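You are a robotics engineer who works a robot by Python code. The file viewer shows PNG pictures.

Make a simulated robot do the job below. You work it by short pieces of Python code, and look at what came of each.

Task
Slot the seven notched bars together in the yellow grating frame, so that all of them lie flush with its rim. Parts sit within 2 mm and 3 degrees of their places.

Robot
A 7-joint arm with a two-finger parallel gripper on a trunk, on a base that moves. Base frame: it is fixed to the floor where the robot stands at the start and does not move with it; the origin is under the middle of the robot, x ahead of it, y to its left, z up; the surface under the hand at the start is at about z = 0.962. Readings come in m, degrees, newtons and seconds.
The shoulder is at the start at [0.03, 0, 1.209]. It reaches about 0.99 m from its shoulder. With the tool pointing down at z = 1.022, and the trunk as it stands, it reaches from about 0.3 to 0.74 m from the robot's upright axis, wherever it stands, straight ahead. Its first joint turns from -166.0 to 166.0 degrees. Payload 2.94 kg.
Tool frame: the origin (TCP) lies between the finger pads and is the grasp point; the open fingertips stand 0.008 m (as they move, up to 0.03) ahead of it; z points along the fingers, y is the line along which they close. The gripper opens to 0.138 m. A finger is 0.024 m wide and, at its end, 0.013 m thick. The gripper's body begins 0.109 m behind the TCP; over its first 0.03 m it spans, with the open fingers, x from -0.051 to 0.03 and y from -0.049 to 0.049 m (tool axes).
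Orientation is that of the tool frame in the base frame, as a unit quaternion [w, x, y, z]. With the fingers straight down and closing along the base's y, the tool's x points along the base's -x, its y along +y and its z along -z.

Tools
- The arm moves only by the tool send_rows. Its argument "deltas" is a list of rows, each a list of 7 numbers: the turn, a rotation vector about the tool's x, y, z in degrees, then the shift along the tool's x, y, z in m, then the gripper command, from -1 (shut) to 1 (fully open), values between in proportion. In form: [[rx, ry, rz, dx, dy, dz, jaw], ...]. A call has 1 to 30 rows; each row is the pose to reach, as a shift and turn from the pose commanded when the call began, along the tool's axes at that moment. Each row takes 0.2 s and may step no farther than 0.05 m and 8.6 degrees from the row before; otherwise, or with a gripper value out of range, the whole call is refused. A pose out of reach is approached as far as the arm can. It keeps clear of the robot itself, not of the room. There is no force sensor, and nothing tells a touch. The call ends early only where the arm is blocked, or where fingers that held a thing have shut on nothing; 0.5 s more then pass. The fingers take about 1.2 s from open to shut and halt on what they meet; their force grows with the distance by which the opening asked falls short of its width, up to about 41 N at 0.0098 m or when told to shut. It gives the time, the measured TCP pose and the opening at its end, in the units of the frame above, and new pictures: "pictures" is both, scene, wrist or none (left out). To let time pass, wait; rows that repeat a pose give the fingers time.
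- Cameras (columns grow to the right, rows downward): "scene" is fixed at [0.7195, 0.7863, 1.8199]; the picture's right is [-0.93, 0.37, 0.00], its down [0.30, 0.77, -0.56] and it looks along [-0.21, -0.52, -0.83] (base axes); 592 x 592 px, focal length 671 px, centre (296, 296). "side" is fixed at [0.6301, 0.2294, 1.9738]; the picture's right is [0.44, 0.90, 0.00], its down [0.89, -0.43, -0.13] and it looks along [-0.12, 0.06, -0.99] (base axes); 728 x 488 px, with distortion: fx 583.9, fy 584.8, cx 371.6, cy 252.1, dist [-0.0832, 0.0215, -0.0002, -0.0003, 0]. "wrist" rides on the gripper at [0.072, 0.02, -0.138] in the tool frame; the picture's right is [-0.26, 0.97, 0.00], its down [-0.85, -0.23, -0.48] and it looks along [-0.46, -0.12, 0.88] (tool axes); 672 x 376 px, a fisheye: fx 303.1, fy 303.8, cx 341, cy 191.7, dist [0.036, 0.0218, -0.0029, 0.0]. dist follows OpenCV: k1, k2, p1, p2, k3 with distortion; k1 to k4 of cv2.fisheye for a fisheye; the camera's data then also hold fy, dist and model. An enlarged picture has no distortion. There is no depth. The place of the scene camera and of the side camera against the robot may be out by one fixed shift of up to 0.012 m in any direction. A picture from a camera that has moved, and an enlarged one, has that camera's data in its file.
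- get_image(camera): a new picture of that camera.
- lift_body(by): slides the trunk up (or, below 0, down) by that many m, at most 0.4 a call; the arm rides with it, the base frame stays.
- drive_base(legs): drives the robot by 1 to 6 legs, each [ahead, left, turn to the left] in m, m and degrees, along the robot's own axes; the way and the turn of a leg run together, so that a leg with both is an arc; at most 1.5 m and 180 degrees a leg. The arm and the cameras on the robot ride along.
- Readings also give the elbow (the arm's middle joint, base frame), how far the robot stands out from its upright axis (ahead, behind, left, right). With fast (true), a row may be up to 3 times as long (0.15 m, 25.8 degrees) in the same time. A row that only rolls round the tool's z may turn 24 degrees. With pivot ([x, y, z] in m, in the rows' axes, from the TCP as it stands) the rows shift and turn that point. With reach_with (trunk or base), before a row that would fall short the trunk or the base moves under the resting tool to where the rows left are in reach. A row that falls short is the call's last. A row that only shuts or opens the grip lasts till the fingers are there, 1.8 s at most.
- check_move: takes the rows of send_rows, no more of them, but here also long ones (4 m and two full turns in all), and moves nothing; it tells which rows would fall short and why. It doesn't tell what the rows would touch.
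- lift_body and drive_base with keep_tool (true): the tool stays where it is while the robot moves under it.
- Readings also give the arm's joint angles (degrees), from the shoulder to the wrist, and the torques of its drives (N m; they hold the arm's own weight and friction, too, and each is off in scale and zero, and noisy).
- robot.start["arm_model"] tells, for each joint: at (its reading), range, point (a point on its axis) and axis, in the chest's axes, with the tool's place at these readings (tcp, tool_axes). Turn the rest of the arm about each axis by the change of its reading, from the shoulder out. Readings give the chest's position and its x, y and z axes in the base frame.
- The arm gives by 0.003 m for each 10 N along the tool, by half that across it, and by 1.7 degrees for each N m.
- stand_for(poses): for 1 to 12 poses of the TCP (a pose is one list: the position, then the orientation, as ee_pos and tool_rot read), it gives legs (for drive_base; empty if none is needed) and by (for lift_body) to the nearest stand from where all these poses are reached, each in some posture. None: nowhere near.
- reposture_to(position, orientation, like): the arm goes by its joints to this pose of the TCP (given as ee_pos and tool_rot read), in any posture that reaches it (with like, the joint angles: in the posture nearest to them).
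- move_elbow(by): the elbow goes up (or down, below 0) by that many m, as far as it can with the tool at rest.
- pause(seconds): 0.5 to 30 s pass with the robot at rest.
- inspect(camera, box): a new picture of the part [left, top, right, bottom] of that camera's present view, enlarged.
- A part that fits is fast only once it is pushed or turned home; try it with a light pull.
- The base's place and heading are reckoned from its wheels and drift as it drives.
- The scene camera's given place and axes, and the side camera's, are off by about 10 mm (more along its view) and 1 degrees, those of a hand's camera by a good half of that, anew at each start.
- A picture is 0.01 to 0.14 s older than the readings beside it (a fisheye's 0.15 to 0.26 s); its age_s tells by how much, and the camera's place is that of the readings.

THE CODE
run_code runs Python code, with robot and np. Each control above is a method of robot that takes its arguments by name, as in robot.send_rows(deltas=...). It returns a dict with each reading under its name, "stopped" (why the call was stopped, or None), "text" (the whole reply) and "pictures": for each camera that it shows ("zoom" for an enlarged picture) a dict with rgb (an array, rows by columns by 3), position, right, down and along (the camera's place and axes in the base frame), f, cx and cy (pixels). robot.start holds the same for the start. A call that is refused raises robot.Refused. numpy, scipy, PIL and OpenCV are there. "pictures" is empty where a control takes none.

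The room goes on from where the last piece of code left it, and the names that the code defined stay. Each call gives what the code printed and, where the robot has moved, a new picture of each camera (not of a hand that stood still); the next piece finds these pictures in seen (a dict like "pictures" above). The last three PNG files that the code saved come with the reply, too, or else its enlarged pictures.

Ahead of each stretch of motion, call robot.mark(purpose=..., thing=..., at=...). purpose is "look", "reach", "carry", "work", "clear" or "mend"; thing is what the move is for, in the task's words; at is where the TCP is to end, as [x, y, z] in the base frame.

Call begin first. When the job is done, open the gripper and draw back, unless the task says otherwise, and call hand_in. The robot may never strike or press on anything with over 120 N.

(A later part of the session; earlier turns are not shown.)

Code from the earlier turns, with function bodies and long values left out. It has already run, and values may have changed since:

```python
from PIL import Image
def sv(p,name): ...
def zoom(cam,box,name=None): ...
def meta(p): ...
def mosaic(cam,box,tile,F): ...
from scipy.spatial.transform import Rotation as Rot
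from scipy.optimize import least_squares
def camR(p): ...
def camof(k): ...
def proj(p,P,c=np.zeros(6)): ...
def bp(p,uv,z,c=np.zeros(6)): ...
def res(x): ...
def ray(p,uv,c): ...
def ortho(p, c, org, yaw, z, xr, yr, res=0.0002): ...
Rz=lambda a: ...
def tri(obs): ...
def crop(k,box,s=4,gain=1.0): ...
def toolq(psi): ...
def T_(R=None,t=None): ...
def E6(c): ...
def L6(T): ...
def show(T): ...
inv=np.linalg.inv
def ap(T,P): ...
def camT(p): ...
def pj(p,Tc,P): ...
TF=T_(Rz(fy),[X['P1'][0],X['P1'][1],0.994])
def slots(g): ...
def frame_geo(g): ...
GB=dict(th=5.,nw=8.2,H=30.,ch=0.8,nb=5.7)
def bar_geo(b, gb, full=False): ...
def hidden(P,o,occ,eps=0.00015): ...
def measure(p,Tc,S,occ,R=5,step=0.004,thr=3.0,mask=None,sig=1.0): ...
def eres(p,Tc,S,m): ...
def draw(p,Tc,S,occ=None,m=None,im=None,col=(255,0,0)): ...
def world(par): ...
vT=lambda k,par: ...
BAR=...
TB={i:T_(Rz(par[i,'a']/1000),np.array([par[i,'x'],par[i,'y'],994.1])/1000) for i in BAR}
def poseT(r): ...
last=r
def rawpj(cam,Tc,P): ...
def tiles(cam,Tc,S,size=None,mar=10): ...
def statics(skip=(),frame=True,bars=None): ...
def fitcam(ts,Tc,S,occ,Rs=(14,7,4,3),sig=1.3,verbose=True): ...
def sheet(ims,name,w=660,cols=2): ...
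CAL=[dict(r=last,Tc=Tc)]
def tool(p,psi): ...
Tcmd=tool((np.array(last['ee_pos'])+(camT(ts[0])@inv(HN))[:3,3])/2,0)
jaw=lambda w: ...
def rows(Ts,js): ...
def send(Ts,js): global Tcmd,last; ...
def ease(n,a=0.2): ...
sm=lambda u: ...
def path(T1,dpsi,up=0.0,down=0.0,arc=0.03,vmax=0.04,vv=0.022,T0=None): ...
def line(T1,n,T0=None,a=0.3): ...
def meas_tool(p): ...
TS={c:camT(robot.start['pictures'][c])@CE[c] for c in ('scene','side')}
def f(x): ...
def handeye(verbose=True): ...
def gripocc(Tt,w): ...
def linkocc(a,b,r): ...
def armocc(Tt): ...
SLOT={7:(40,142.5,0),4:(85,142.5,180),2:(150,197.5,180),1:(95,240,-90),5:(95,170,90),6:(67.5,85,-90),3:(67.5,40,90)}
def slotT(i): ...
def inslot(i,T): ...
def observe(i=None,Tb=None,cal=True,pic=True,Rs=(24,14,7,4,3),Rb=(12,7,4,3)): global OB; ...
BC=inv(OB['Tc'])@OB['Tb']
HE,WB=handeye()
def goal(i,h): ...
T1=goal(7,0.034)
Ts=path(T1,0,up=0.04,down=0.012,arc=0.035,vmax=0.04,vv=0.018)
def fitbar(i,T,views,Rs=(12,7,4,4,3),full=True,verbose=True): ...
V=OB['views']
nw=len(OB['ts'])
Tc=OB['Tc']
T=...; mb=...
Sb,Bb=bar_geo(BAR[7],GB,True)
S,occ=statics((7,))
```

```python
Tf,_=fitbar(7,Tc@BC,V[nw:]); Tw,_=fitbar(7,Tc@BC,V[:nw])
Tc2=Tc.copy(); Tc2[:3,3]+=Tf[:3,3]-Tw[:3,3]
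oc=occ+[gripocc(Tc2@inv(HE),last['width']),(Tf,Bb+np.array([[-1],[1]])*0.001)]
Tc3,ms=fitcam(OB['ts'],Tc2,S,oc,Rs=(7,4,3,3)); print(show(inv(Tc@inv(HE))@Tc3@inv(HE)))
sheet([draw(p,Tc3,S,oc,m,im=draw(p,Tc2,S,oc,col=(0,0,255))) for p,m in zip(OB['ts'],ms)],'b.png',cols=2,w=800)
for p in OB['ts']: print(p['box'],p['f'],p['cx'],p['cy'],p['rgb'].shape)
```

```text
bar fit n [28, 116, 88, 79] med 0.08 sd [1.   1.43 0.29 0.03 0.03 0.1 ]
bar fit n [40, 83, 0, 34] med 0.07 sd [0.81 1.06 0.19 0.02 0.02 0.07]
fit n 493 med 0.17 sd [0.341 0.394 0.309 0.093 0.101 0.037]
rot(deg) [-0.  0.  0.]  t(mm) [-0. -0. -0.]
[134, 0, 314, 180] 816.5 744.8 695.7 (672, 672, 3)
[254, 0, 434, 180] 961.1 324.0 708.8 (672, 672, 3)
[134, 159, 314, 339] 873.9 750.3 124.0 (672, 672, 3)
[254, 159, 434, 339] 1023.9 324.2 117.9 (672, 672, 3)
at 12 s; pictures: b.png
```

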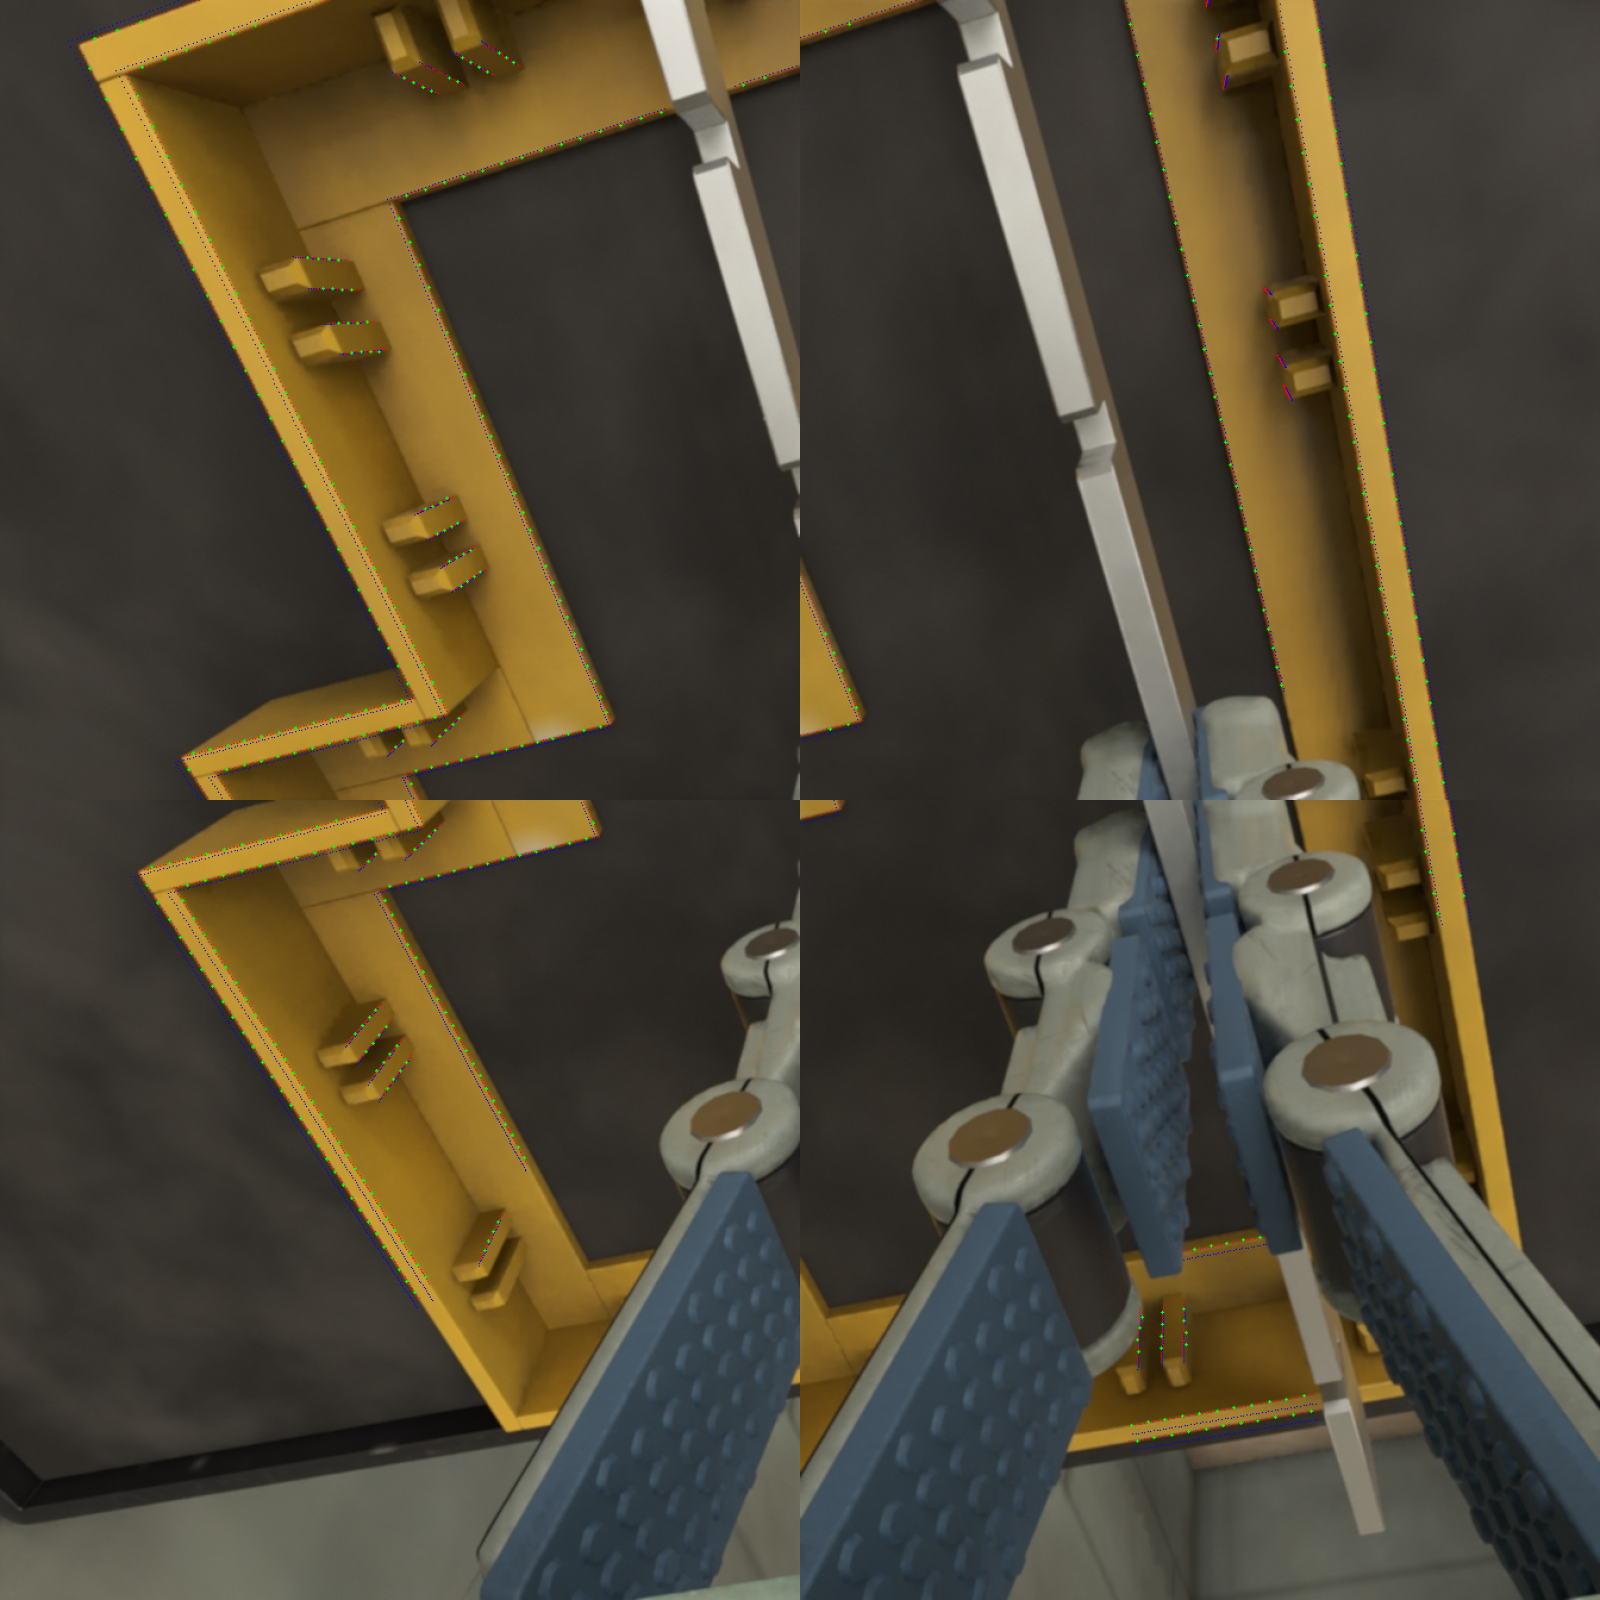

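```python
r=robot.get_image(camera='wrist'); print(r['text'], r['pictures']['wrist']['age_s'], show(inv(Tcmd)@meas_tool(r['pictures']['wrist'])))
observe(7,cal=False,pic=False); print('slip',show(inv(BC)@inv(OB['Tc'])@OB['Tb'])); inslot(7,OB['Tb'])
V=OB['views']; nw=len(OB['ts']); Tc=OB['Tc']
for nm,v in (('wrist',V[:nw]),('fixed',V[nw:])):
    T,mb=fitbar(7,Tc@BC,v); inslot(7,T)
print([p['age_s'] for p,_,_ in V])
```

```text
taken 0.197 rot(deg) [-0.18 -0.1  -0.19]  t(mm) [ 0.44 -1.75  1.55]
fit n 490 med 0.17 sd [0.342 0.395 0.311 0.093 0.102 0.038]
tool vs cmd rot(deg) [ 0.05 -0.01 -0.16]  t(mm) [-0.42 -0.87 -1.84]
bar fit n [40, 81, 0, 25, 30, 114, 88, 79] med 0.13 sd [0.8  0.93 0.14 0.01 0.03 0.06]
bar in tool [ 0.11  0.16 11.91] long axis [-57.3    0.09   0.08] up axis [ -0.08   0.75 -57.29]
slip rot(deg) [-0.15 -1.23 -0.06]  t(mm) [ 0.27 -0.26 -1.85]
bar 7 vs slot (frame axes): rot [-0.14 -1.28  0.11] top mid [ 1.13  0.17 34.  ] low ends [ 2.05  0.1  34.33] [ 1.56  0.1  33.67]
bar fit n [40, 83, 0, 33] med 0.07 sd [0.81 1.06 0.19 0.02 0.02 0.07]
bar 7 vs slot (frame axes): rot [ 0.02 -1.47  0.13] top mid [ 0.87  0.36 36.  ] low ends [ 1.94  0.37 35.96] [ 1.34  0.37 36.06]
bar fit n [28, 116, 88, 79] med 0.08 sd [0.99 1.44 0.29 0.03 0.03 0.1 ]
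bar 7 vs slot (frame axes): rot [ 0.09 -1.19  0.08] top mid [ 1.09  0.21 33.64] low ends [ 1.9   0.26 33.44] [ 1.52  0.26 33.84]
[0.197, 0.197, 0.197, 0.197, 0.026, 0.026, 0.039, 0.039]
at 12 s; pictures: 102_zoom.png, 103_zoom.png, 104_zoom.png
```

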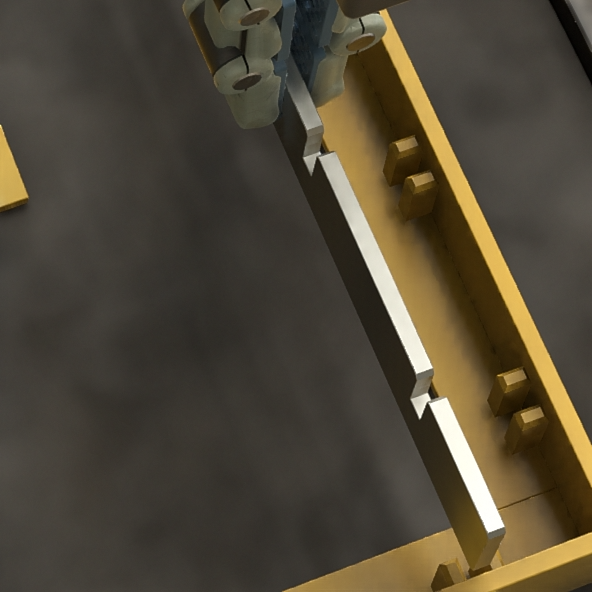

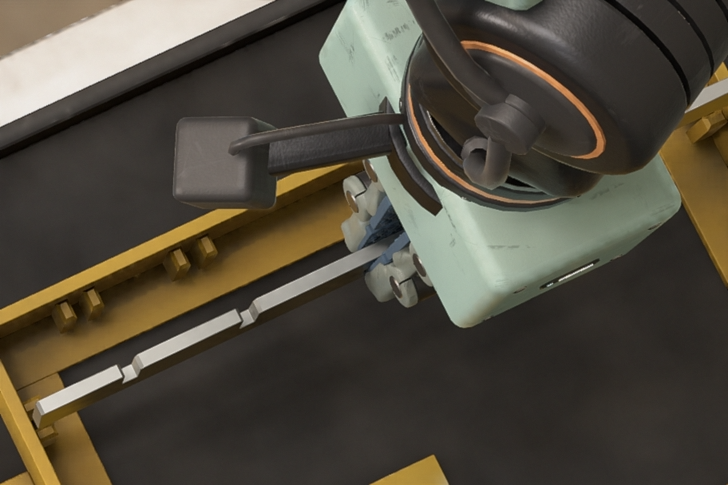

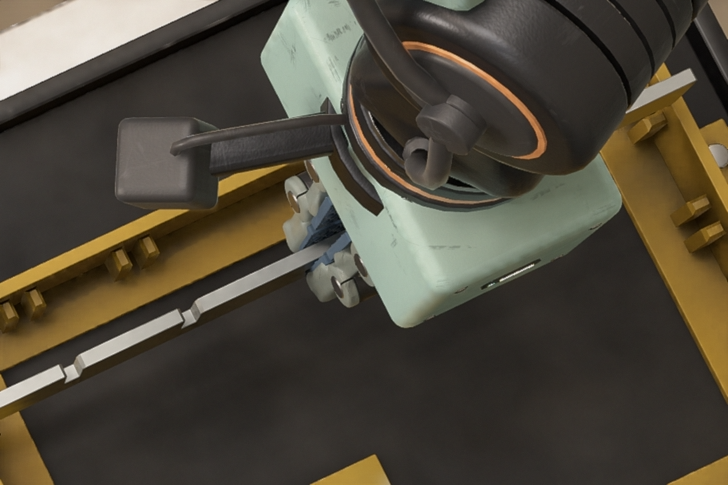

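```python
CAL.pop()
def corrected(i,Tb,h):
    """new command that takes the bar from its measured pose to h above its place"""
    return inv(WB)@T_(t=[0,0,h])@slotT(i)@inv(Tb)@WB@Tcmd
def ease(n,a=0.2):
    t=np.linspace(0,1,1001); v=np.minimum(np.minimum(1,t/a+0.15),np.minimum(1,(1-t)/(1.6*a))**2); s=np.r_[0,np.cumsum((v[1:]+v[:-1])/2)]; return np.interp(np.arange(1,n+1)/n,t,s/s[-1])
def both(i,**k):
    global Tw,Tf
    observe(i,**k); V=OB['views']; nw=len(OB['ts']); print('slip',show(inv(BC)@inv(OB['Tc'])@OB['Tb']))
    print('all  ',end=' '); inslot(i,OB['Tb'])
    Tw,_=fitbar(i,OB['Tb'],V[:nw],verbose=False); print('wrist',end=' '); inslot(i,Tw)
    Tf,_=fitbar(i,OB['Tb'],V[nw:],verbose=False); print('fixed',end=' '); inslot(i,Tf)
Tb=T@E6(np.array([-0.0007,0,0.0004,0,0,0]))
send(line(corrected(7,Tb,0.0255),4),-1)
both(7)
```

```text
t 12.6 pos [0.5301, 0.4862, 1.0282] w 0.0045 | err rot(deg) [ 0.14 -0.14  0.18]  t(mm) [-1.49 -0.53  1.06] 
   q [-15.9, 28.2, 8.6, 104.6, -5.0, 47.9, -61.6] tq [-1.15, -16.26, 1.49, -8.18, -0.12, -0.12, -0.02] chest [0.0592, 0.3009, 1.2092]
fit n 488 med 0.18 sd [0.339 0.384 0.317 0.086 0.1   0.036]
tool vs cmd rot(deg) [ 0.33 -0.02  0.08]  t(mm) [-0.33 -0.72 -0.9 ]
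bar fit n [24, 76, 0, 32, 29, 118, 86, 80] med 0.23 sd [0.99 1.3  0.16 0.01 0.03 0.08]
bar in tool [-0.67  0.72  7.38] long axis [-57.29  -0.03   1.08] up axis [ -1.08   0.95 -57.28]
slip rot(deg) [-1.15 -1.43 -0.17]  t(mm) [-0.32  0.54  2.68]
all   bar 7 vs slot (frame axes): rot [-1.18 -0.57 -0.35] top mid [-0.57  0.66 29.45] low ends [-1.12  0.07 32.25] [ 0.57  0.01 26.67]
wrist bar 7 vs slot (frame axes): rot [-0.02 -0.5  -0.23] top mid [-0.26  0.05 26.91] low ends [-0.54  0.05 26.95] [ 0.53  0.04 26.88]
fixed bar 7 vs slot (frame axes): rot [ 0.15 -0.28 -0.46] top mid [-1.12  0.23 25.62] low ends [-2.05  0.31 25.27] [ 0.12  0.3  25.97]
at 13 s; pictures: scene, wrist, side, a.png
```

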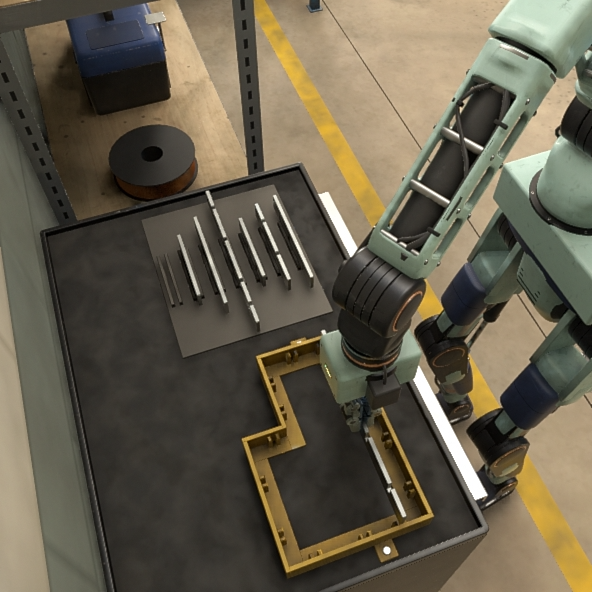

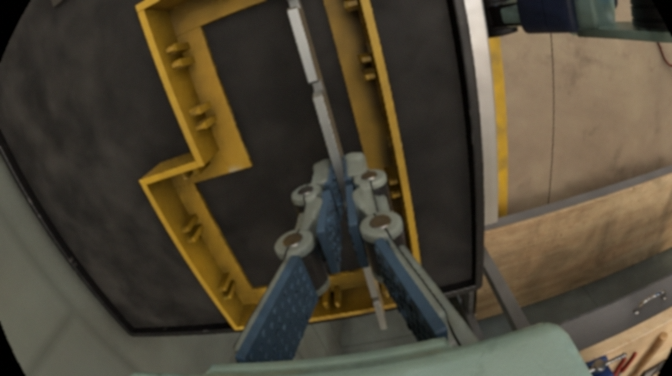

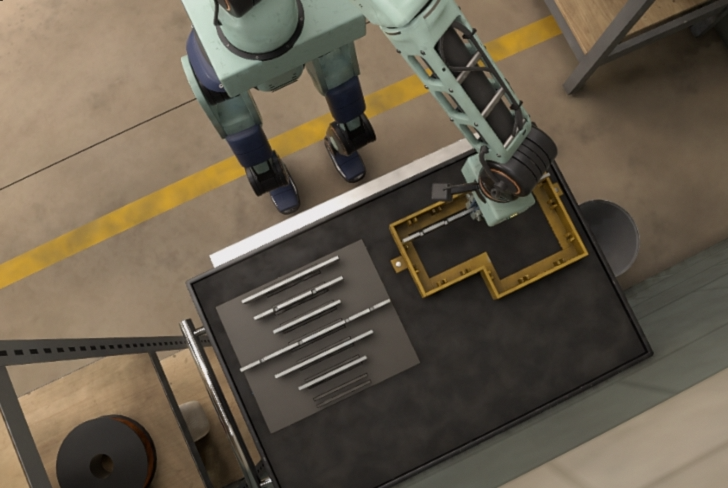

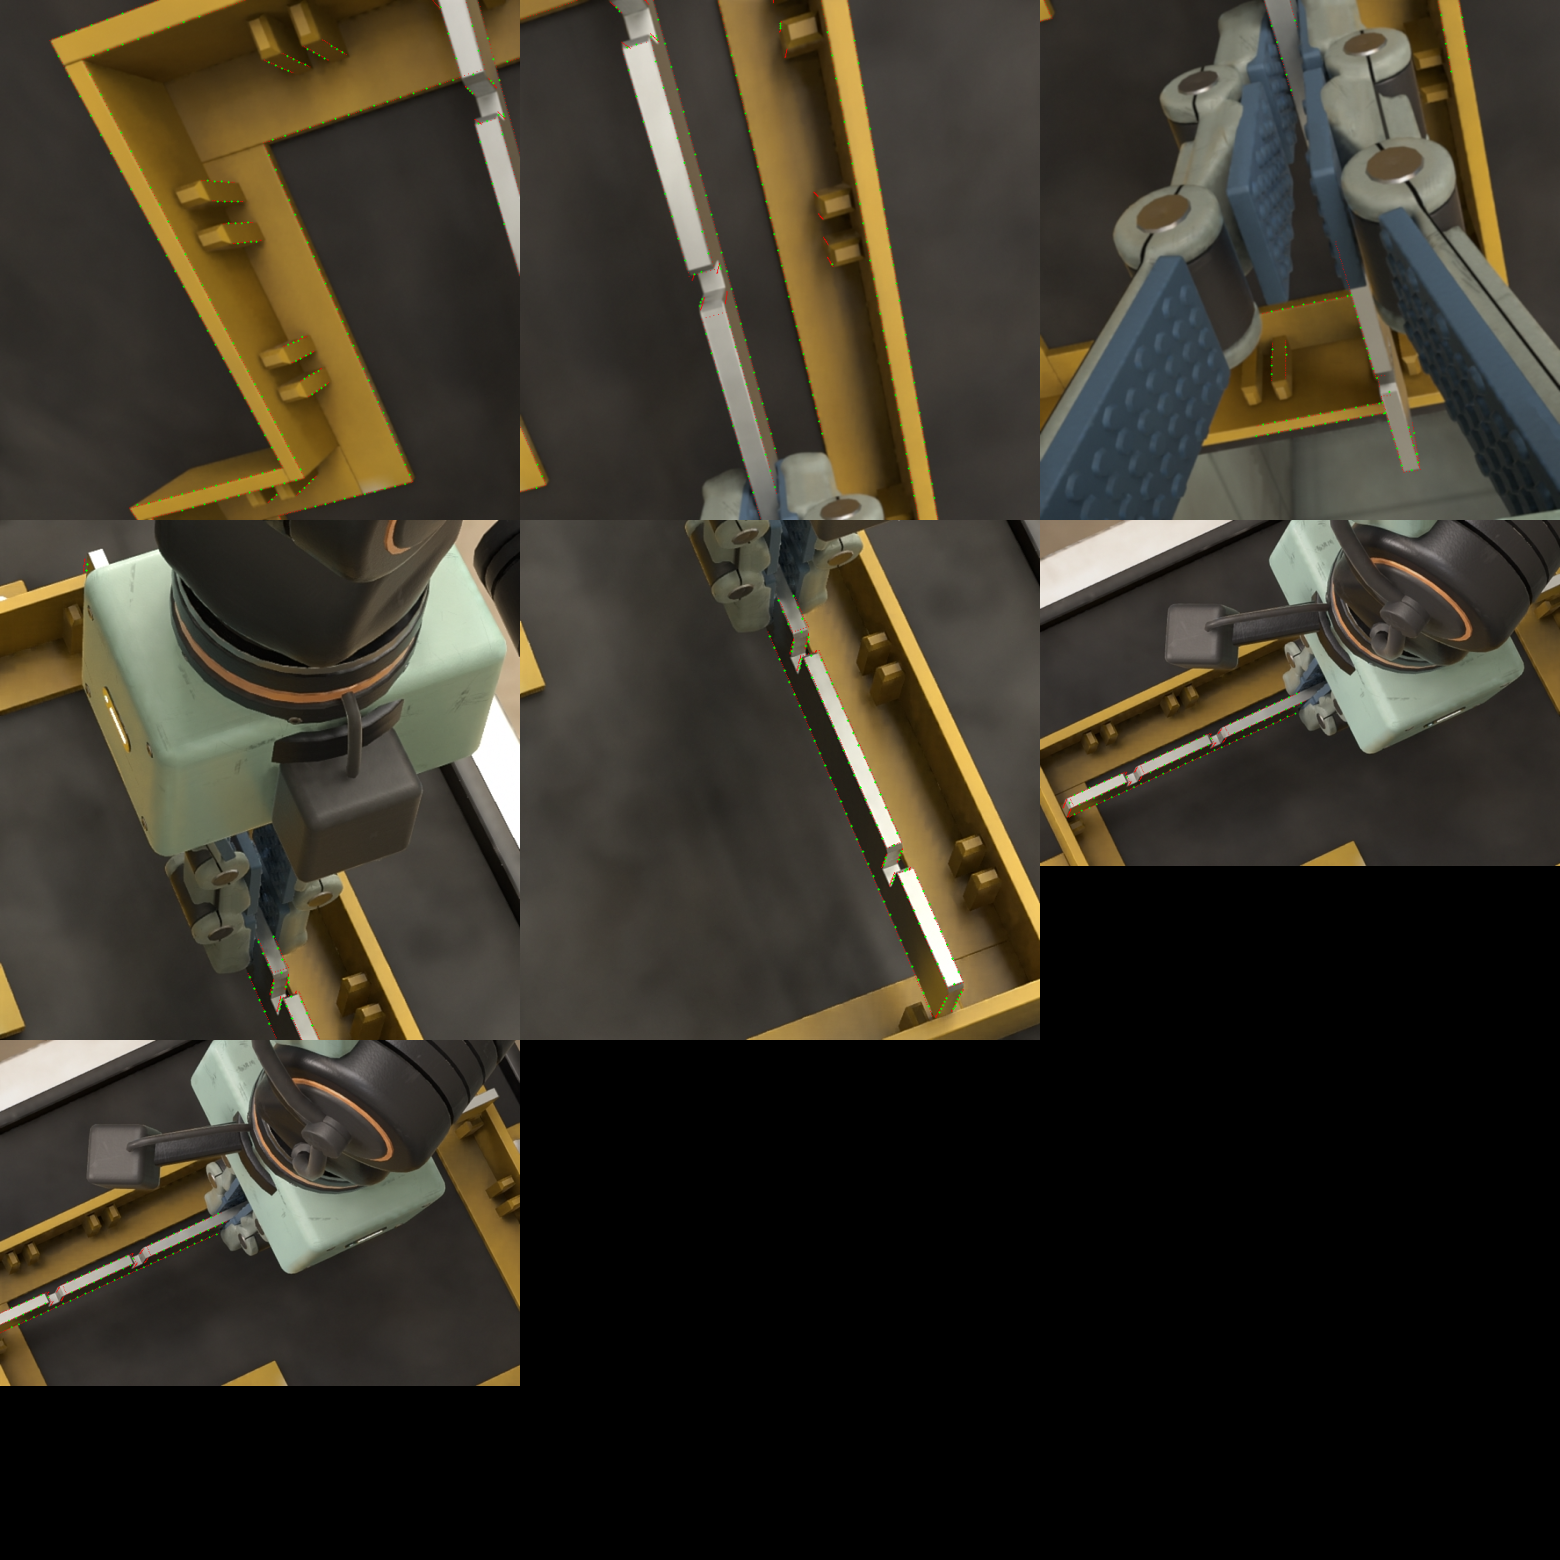

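```python
CAL.pop()
def settle(t=0.5):
    global last
    last=robot.pause(seconds=t); print('settled t',last['time'],'err',show(inv(Tcmd)@poseT(last)),'tq',last['joint torques'],'w',last['width'])
settle(); both(7,pic=False)
Image.fromarray(np.zeros((8,8,3),np.uint8)).save('a.png')
```

```text
settled t 13.1 err rot(deg) [ 0.3  -0.14  0.18]  t(mm) [-1.59 -0.63  0.86] tq [-0.61, -15.93, 1.55, -8.7, -0.02, -0.03, -0.04] w 0.0045
fit n 490 med 0.18 sd [0.335 0.38  0.314 0.085 0.099 0.036]
tool vs cmd rot(deg) [ 0.29 -0.14  0.25]  t(mm) [-0.64  0.21  0.29]
bar fit n [27, 83, 0, 33, 29, 117, 88, 81] med 0.12 sd [0.54 0.87 0.13 0.01 0.01 0.05]
bar in tool [-0.06  0.36  9.92] long axis [-57.3    0.1   -0.07] up axis [  0.07   0.82 -57.29]
slip rot(deg) [ 0.   -1.31 -0.05]  t(mm) [ 0.05 -0.08  0.14]
all   bar 7 vs slot (frame axes): rot [ 0.09 -0.41 -0.4 ] top mid [-1.19  0.37 25.74] low ends [-1.93  0.42 25.52] [-0.02  0.42 25.96]
wrist bar 7 vs slot (frame axes): rot [ 0.1  -0.46 -0.39] top mid [-1.2   0.38 25.74] low ends [-1.9   0.43 25.51] [-0.03  0.43 25.97]
fixed bar 7 vs slot (frame axes): rot [ 0.07 -0.31 -0.41] top mid [-1.17  0.36 25.78] low ends [-1.98  0.4  25.61] [-0.04  0.39 25.96]
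at 13 s; pictures: scene, wrist, side, a.png
```

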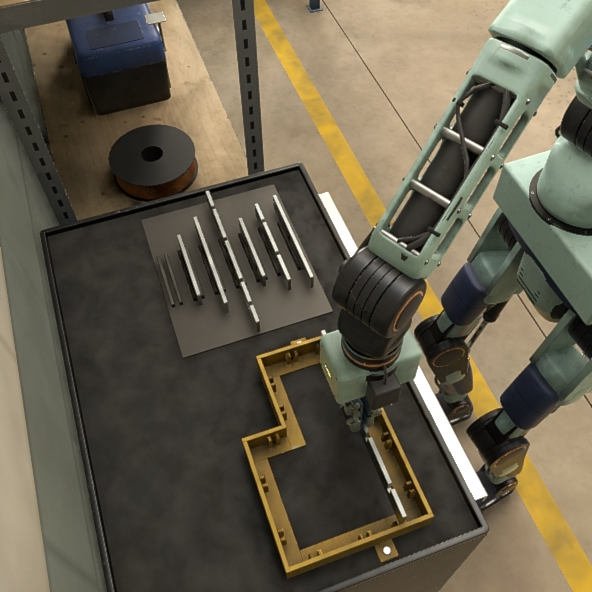

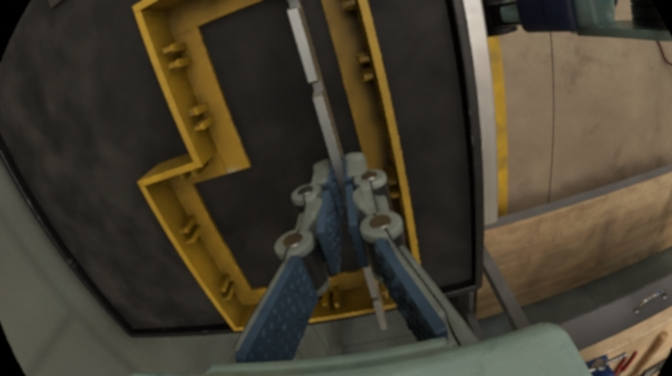

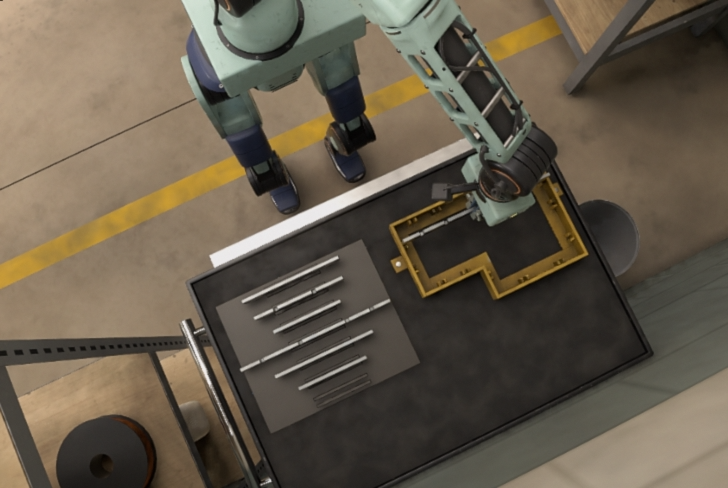

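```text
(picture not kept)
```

```python
BC=inv(OB['Tc'])@OB['Tb']
def blend(i,Tb,h,g=0.6):
    """command that removes the share g of the measured error and sets the height h"""
    St=slotT(i); h0=(Tb[:3,3]-St[:3,3])[2]; A=T_(t=[0,0,h0])@St
    e=L6(inv(A)@Tb)
    return inv(WB)@T_(t=[0,0,h])@St@E6(e*(1-g))@inv(Tb)@WB@Tcmd
Ts=[blend(7,OB['Tb'],h,0.65) for h in (0.025,0.0235,0.021,0.018,0.016)]
send(Ts,-1)
def quick(i,T0,cams_=('scene','side'),pic=True):
    Tt=WB@Tcmd; Sb,Bb=bar_geo(BAR[i],GB,True); _,occ=statics((i,)); oc=occ+[gripocc(Tt,last['width'])]+armocc(Tt)
    V=[(p,TS[c],oc) for c in cams_ for p in tiles(c,TS[c],ap(T0,Sb),mar=6)]
    T,mb=fitbar(i,T0,V); inslot(i,T)
    if pic: sheet([draw(p,Tv,ap(T,Sb),o+[(T,Bb)],m) for (p,Tv,o),m in zip(V,mb)],'a.png',cols=2,w=600)
    return T
Tb=quick(7,WB@Tcmd@HE@BC)
```

```text
t 14.4 pos [0.5307, 0.486, 1.0194] w 0.0045 | err rot(deg) [-0.16  0.05 -0.04]  t(mm) [-1.5  -0.3   0.12] 
   q [-15.9, 29.5, 8.6, 104.2, -5.3, 47.6, -61.8] tq [-1.52, -15.26, 1.76, -8.23, 0.2, 0.34, -0.03] chest [0.0594, 0.3009, 1.2092]
bar fit n [28, 114, 88, 84] med 0.07 sd [2.7  1.42 0.49 0.03 0.05 0.12]
bar 7 vs slot (frame axes): rot [-0.18  0.2  -0.03] top mid [-0.38 -0.37 16.29] low ends [-0.54 -0.46 16.72] [-0.42 -0.46 15.87]
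at 14 s; pictures: scene, wrist, side, a.png
```

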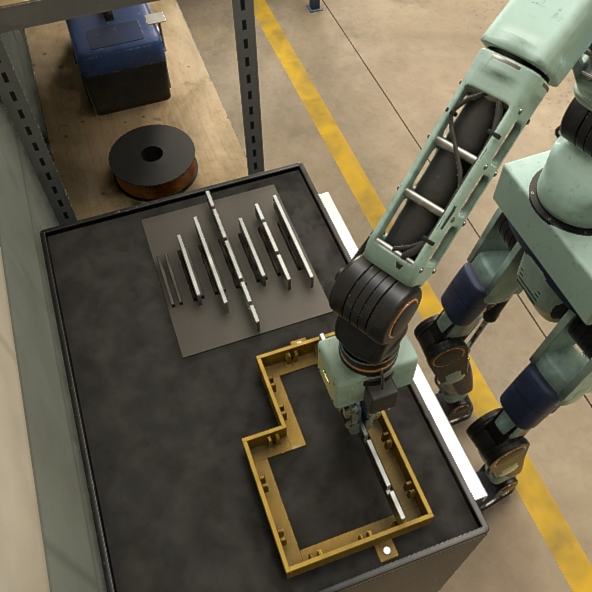

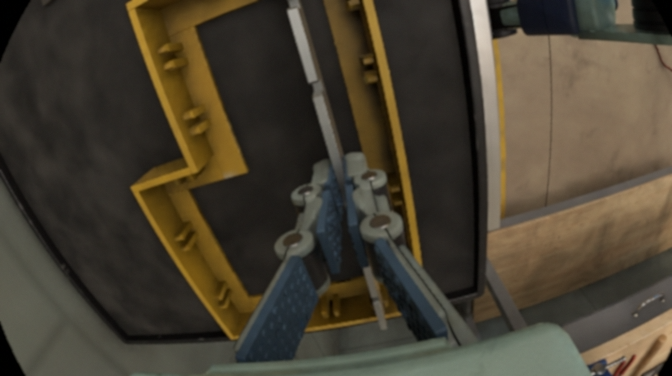

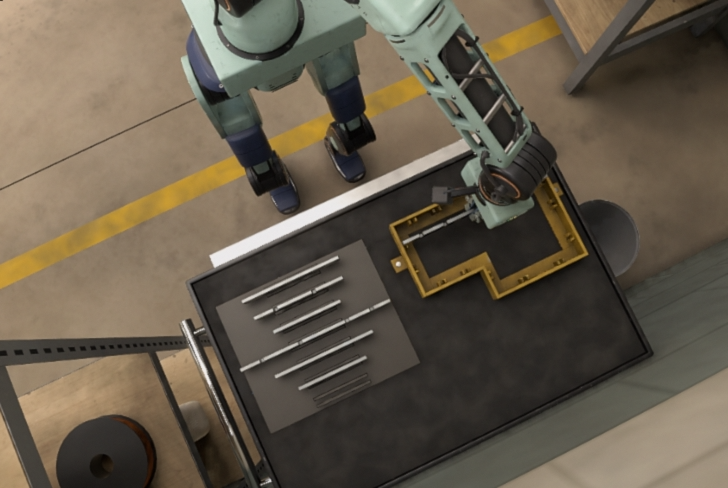

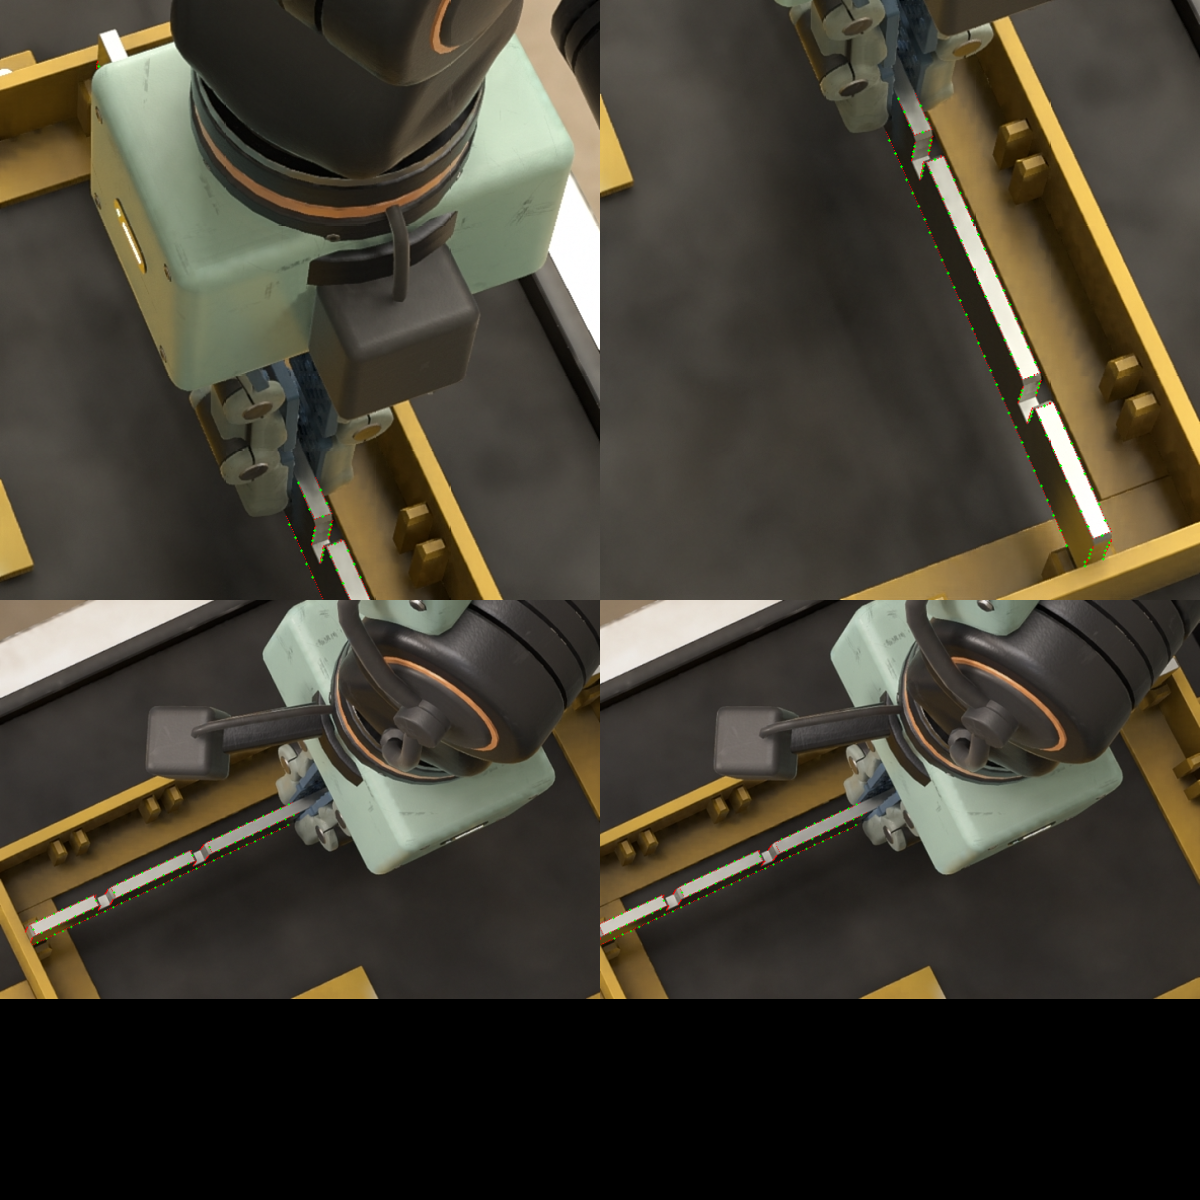

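```python
T1=blend(7,Tb,-0.0012,0.5)
robot.mark(purpose='work',thing='long notched bar',at=T1[:3,3].round(4).tolist())
send(line(T1,5),-1)
Tb=quick(7,slotT(7))
```

```text
t 15.5 pos [0.5297, 0.4867, 1.0032] w 0.0045 | err rot(deg) [-0.34  0.06 -0.11]  t(mm) [-1.98  0.93 -1.15] 
   q [-15.9, 31.3, 8.5, 104.5, -5.6, 45.5, -61.8] tq [-1.24, -14.86, 1.11, -7.47, -0.36, 0.25, 0.18] chest [0.059, 0.3008, 1.2093]
bar fit n [29, 105, 83, 83] med 0.06 sd [2.81 2.   0.49 0.03 0.06 0.12]
bar 7 vs slot (frame axes): rot [-0.04  0.29  0.07] top mid [0.09 0.38 0.17] low ends [0.11 0.36 0.27] [-0.24  0.36  0.07]
at 16 s; pictures: scene, wrist, side, a.png
```

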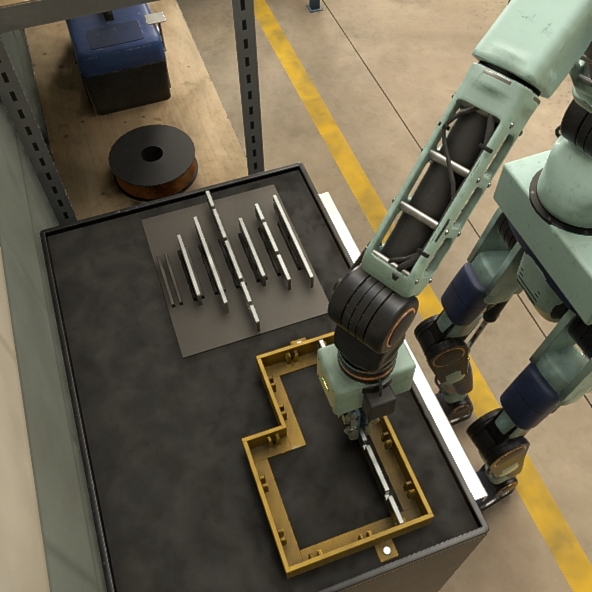

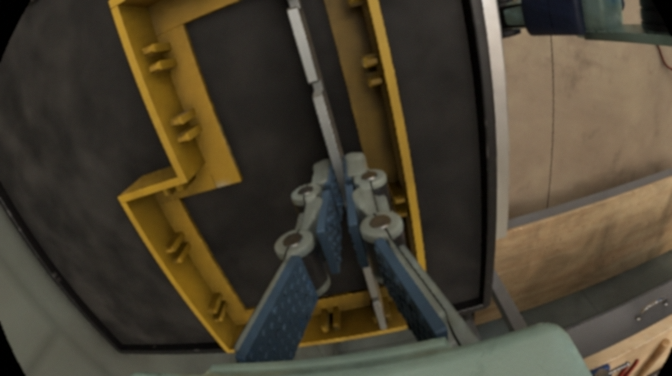

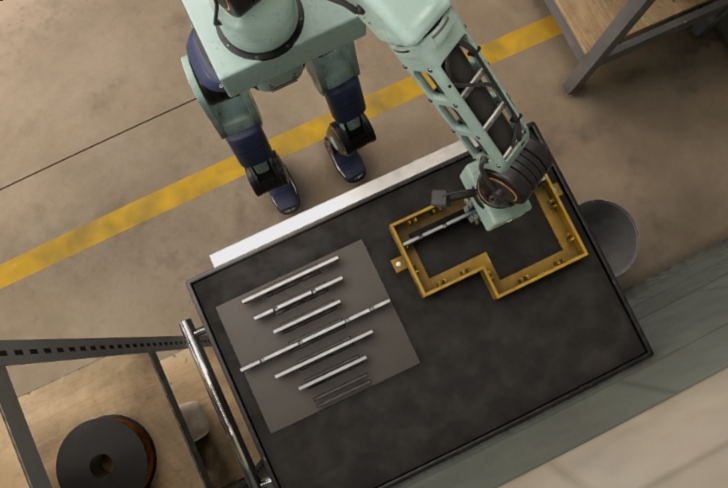

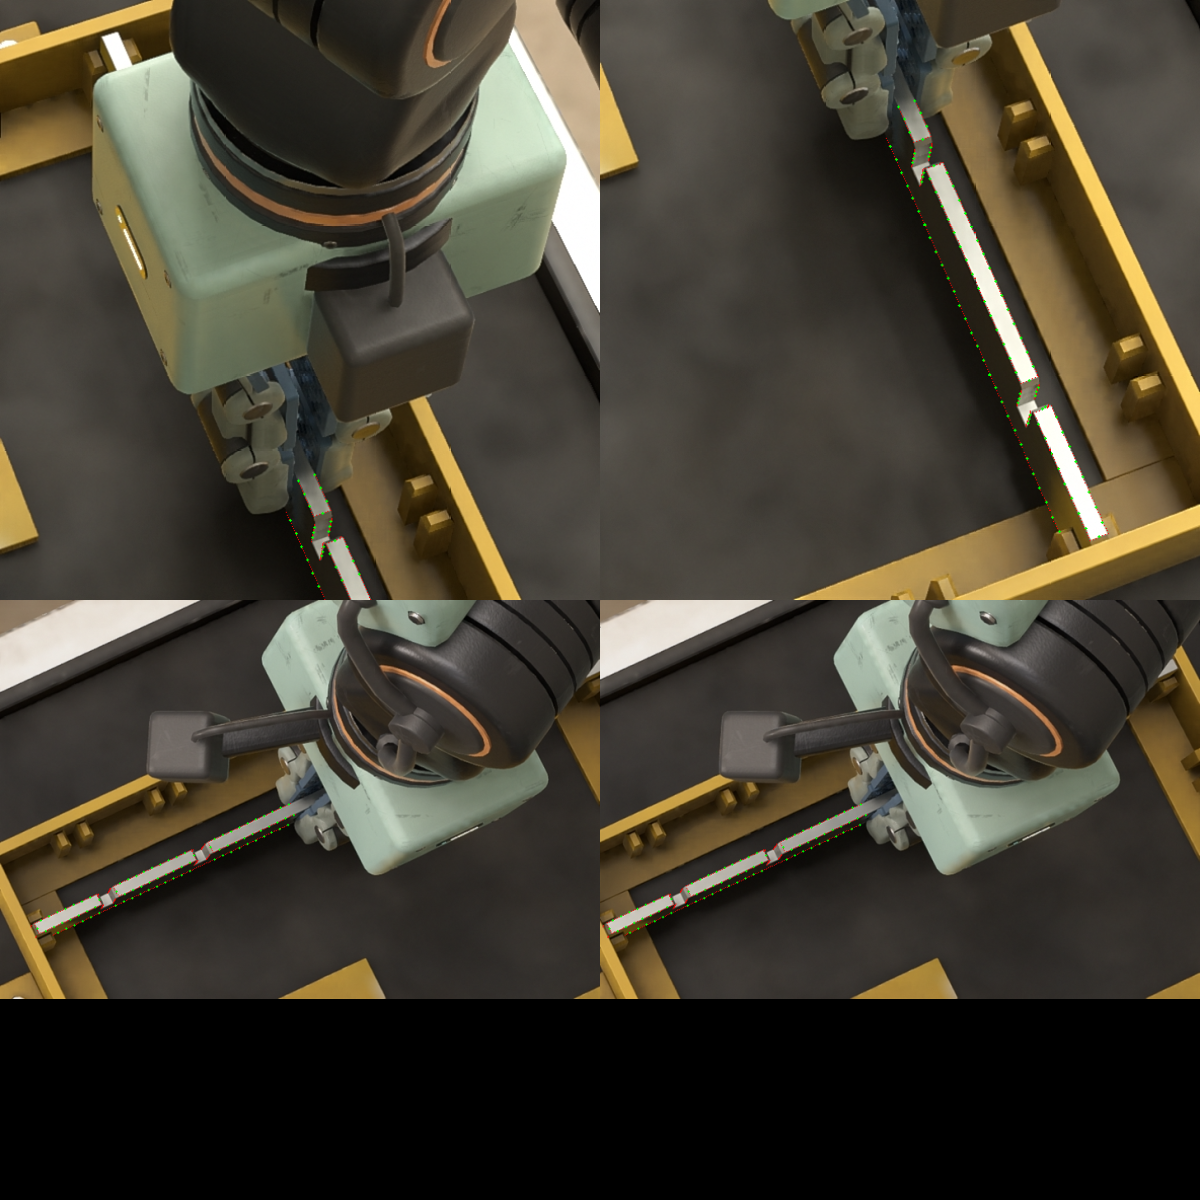

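```python
TB[7]=Tb; HE,WB=handeye()
def path(T1,dpsi,up=0.0,down=0.0,arc=0.03,vmax=0.04,vv=0.022,T0=None,amax=7.9):
    T0=Tcmd if T0 is None else T0
    z=np.array([0,0,1.]); p0,p1=T0[:3,3],T1[:3,3]; a,b=p0+up*z,p1+down*z; u=np.linspace(0,1,400)[:,None]
    c0=a+arc*z; c1=b+arc*z
    P=np.vstack([p0+u*(a-p0),(1-u)**3*a+3*u*(1-u)**2*c0+3*u*u*(1-u)*c1+u**3*b,b+u*(p1-b)])
    h=np.linalg.norm(P[:,:2]-p0[:2],axis=1); f=h/h[-1]
    Rr=Rot.from_matrix(T0[:3,:3].T@Rz(np.radians(dpsi)).T@T1[:3,:3]).as_rotvec(); assert np.linalg.norm(Rr)<0.1
    v=np.r_[np.full(400,vv),np.full(400,vmax),np.full(399,vv)]
    c=np.r_[0,np.cumsum(np.maximum(np.linalg.norm(np.diff(P,axis=0),axis=1)/v,np.abs(np.diff(f)*dpsi)/amax)+1e-9)]
    st=np.r_[0.35,0.75,np.ones(min(25,max(0,int(np.ceil(c[-1]-2.2))))),0.7,0.32,0.08]; s=np.cumsum(st)/st.sum()*c[-1]
    out=[]
    for si in s:
        fi=np.interp(si,c,f); out.append(T_(Rz(np.radians(dpsi*fi))@T0[:3,:3]@Rot.from_rotvec(Rr*fi).as_matrix(),[np.interp(si,c,P[:,k]) for k in range(3)]))
    d=np.array([L6(inv(a)@b) for a,b in zip([T0]+out,out)]); print('rows',len(s),'max step',np.degrees(np.linalg.norm(d[:,:3],axis=1)).max().round(2),np.linalg.norm(d[:,3:],axis=1).max().round(4))
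    return out
NAME={7:'long notched bar',4:'second long notched bar',2:'short notched bar, notches up',1:'long notched cross bar',5:'second long notched cross bar',6:'short notched cross bar',3:'second short notched cross bar'}
def graspT(i,side,off=0): return inv(WB)@TB[i]@tool([0,off,0.0105],90*side)
OPEN=jaw(0.018)
def release_and_reach(prev,i,side,dpsi,off=0):
    T1=graspT(i,side,off); Ts=path(T1,dpsi,up=0.03,down=0.034,arc=0.03,vv=0.02)
    txt=robot.check_move(deltas=rows(Ts,[OPEN]*len(Ts)))['text']; print(txt); assert 'every row' in txt
    robot.mark(purpose='clear',thing=NAME[prev],at=Tcmd[:3,3].round(4).tolist())
    r=send([Tcmd.copy()],OPEN); assert r['width']>0.012 and not r['stopped']
    robot.mark(purpose='reach',thing=NAME[i],at=T1[:3,3].round(4).tolist())
    r=send(Ts,OPEN); assert not r['stopped']
release_and_reach(7,4,1,0)
observe(4,TB[4],cal=False)
```

```text
HE rot(deg) [-0.01  0.26 -0.66]  t(mm) [-2.49 -3.05 -6.11] 
WB rot(deg) [-0.11  0.09 -0.27]  t(mm) [-0.85 -1.83  2.58] tip [-0.0001  0.0002  0.0293]
  vs cmd rot(deg) [-0.1   0.06  0.  ]  t(mm) [-0.33  0.17  0.53]
  vs cmd rot(deg) [-0.33 -0.17 -0.2 ]  t(mm) [-0.07 -0.91 -0.88]
  vs cmd rot(deg) [-0.04 -0.03 -0.12]  t(mm) [-0.12  0.08  0.59]
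  vs cmd rot(deg) [ 0.26 -0.12  0.22]  t(mm) [-0.71 -0.17  0.41]
rows 15 max step 0.1 0.0392
every row is in reach
t 16.1 pos [0.5305, 0.4865, 1.0012] w 0.0182 | err rot(deg) [-0.26 -0.02 -0.11]  t(mm) [-1.79  0.1   0.83] 
   q [-15.8, 31.4, 8.5, 104.7, -5.6, 45.3, -61.9] tq [-0.96, -14.41, 1.53, -7.89, -0.1, 0.08, -0.03] chest [0.0591, 0.3009, 1.2092]
t 19.4 pos [0.5992, 0.1518, 1.0021] w 0.0182 | err rot(deg) [ 0.08  0.11 -0.19]  t(mm) [-0.72 -0.55  1.13] 
   q [18.2, 36.7, 2.7, 94.1, -2.0, 49.2, -103.7] tq [-0.67, -16.86, 1.21, -7.71, -0.04, -0.11, -0.01] chest [0.0585, 0.2998, 1.2087]
fit n 441 med 0.2 sd [0.319 0.268 0.226 0.055 0.06  0.022]
tool vs cmd rot(deg) [ 0.05  0.05 -0.15]  t(mm) [0.11 0.13 0.32]
bar fit n [88, 0, 76, 60, 25, 97, 125, 165, 47, 60] med 0.12 sd [0.53 0.9  0.13 0.01 0.02 0.04]
bar in tool [-0.2  -0.12 10.18] long axis [-57.3   -0.15  -0.09] up axis [  0.09  -0.03 -57.3 ]
at 19 s; pictures: scene, wrist, side, a.png
```

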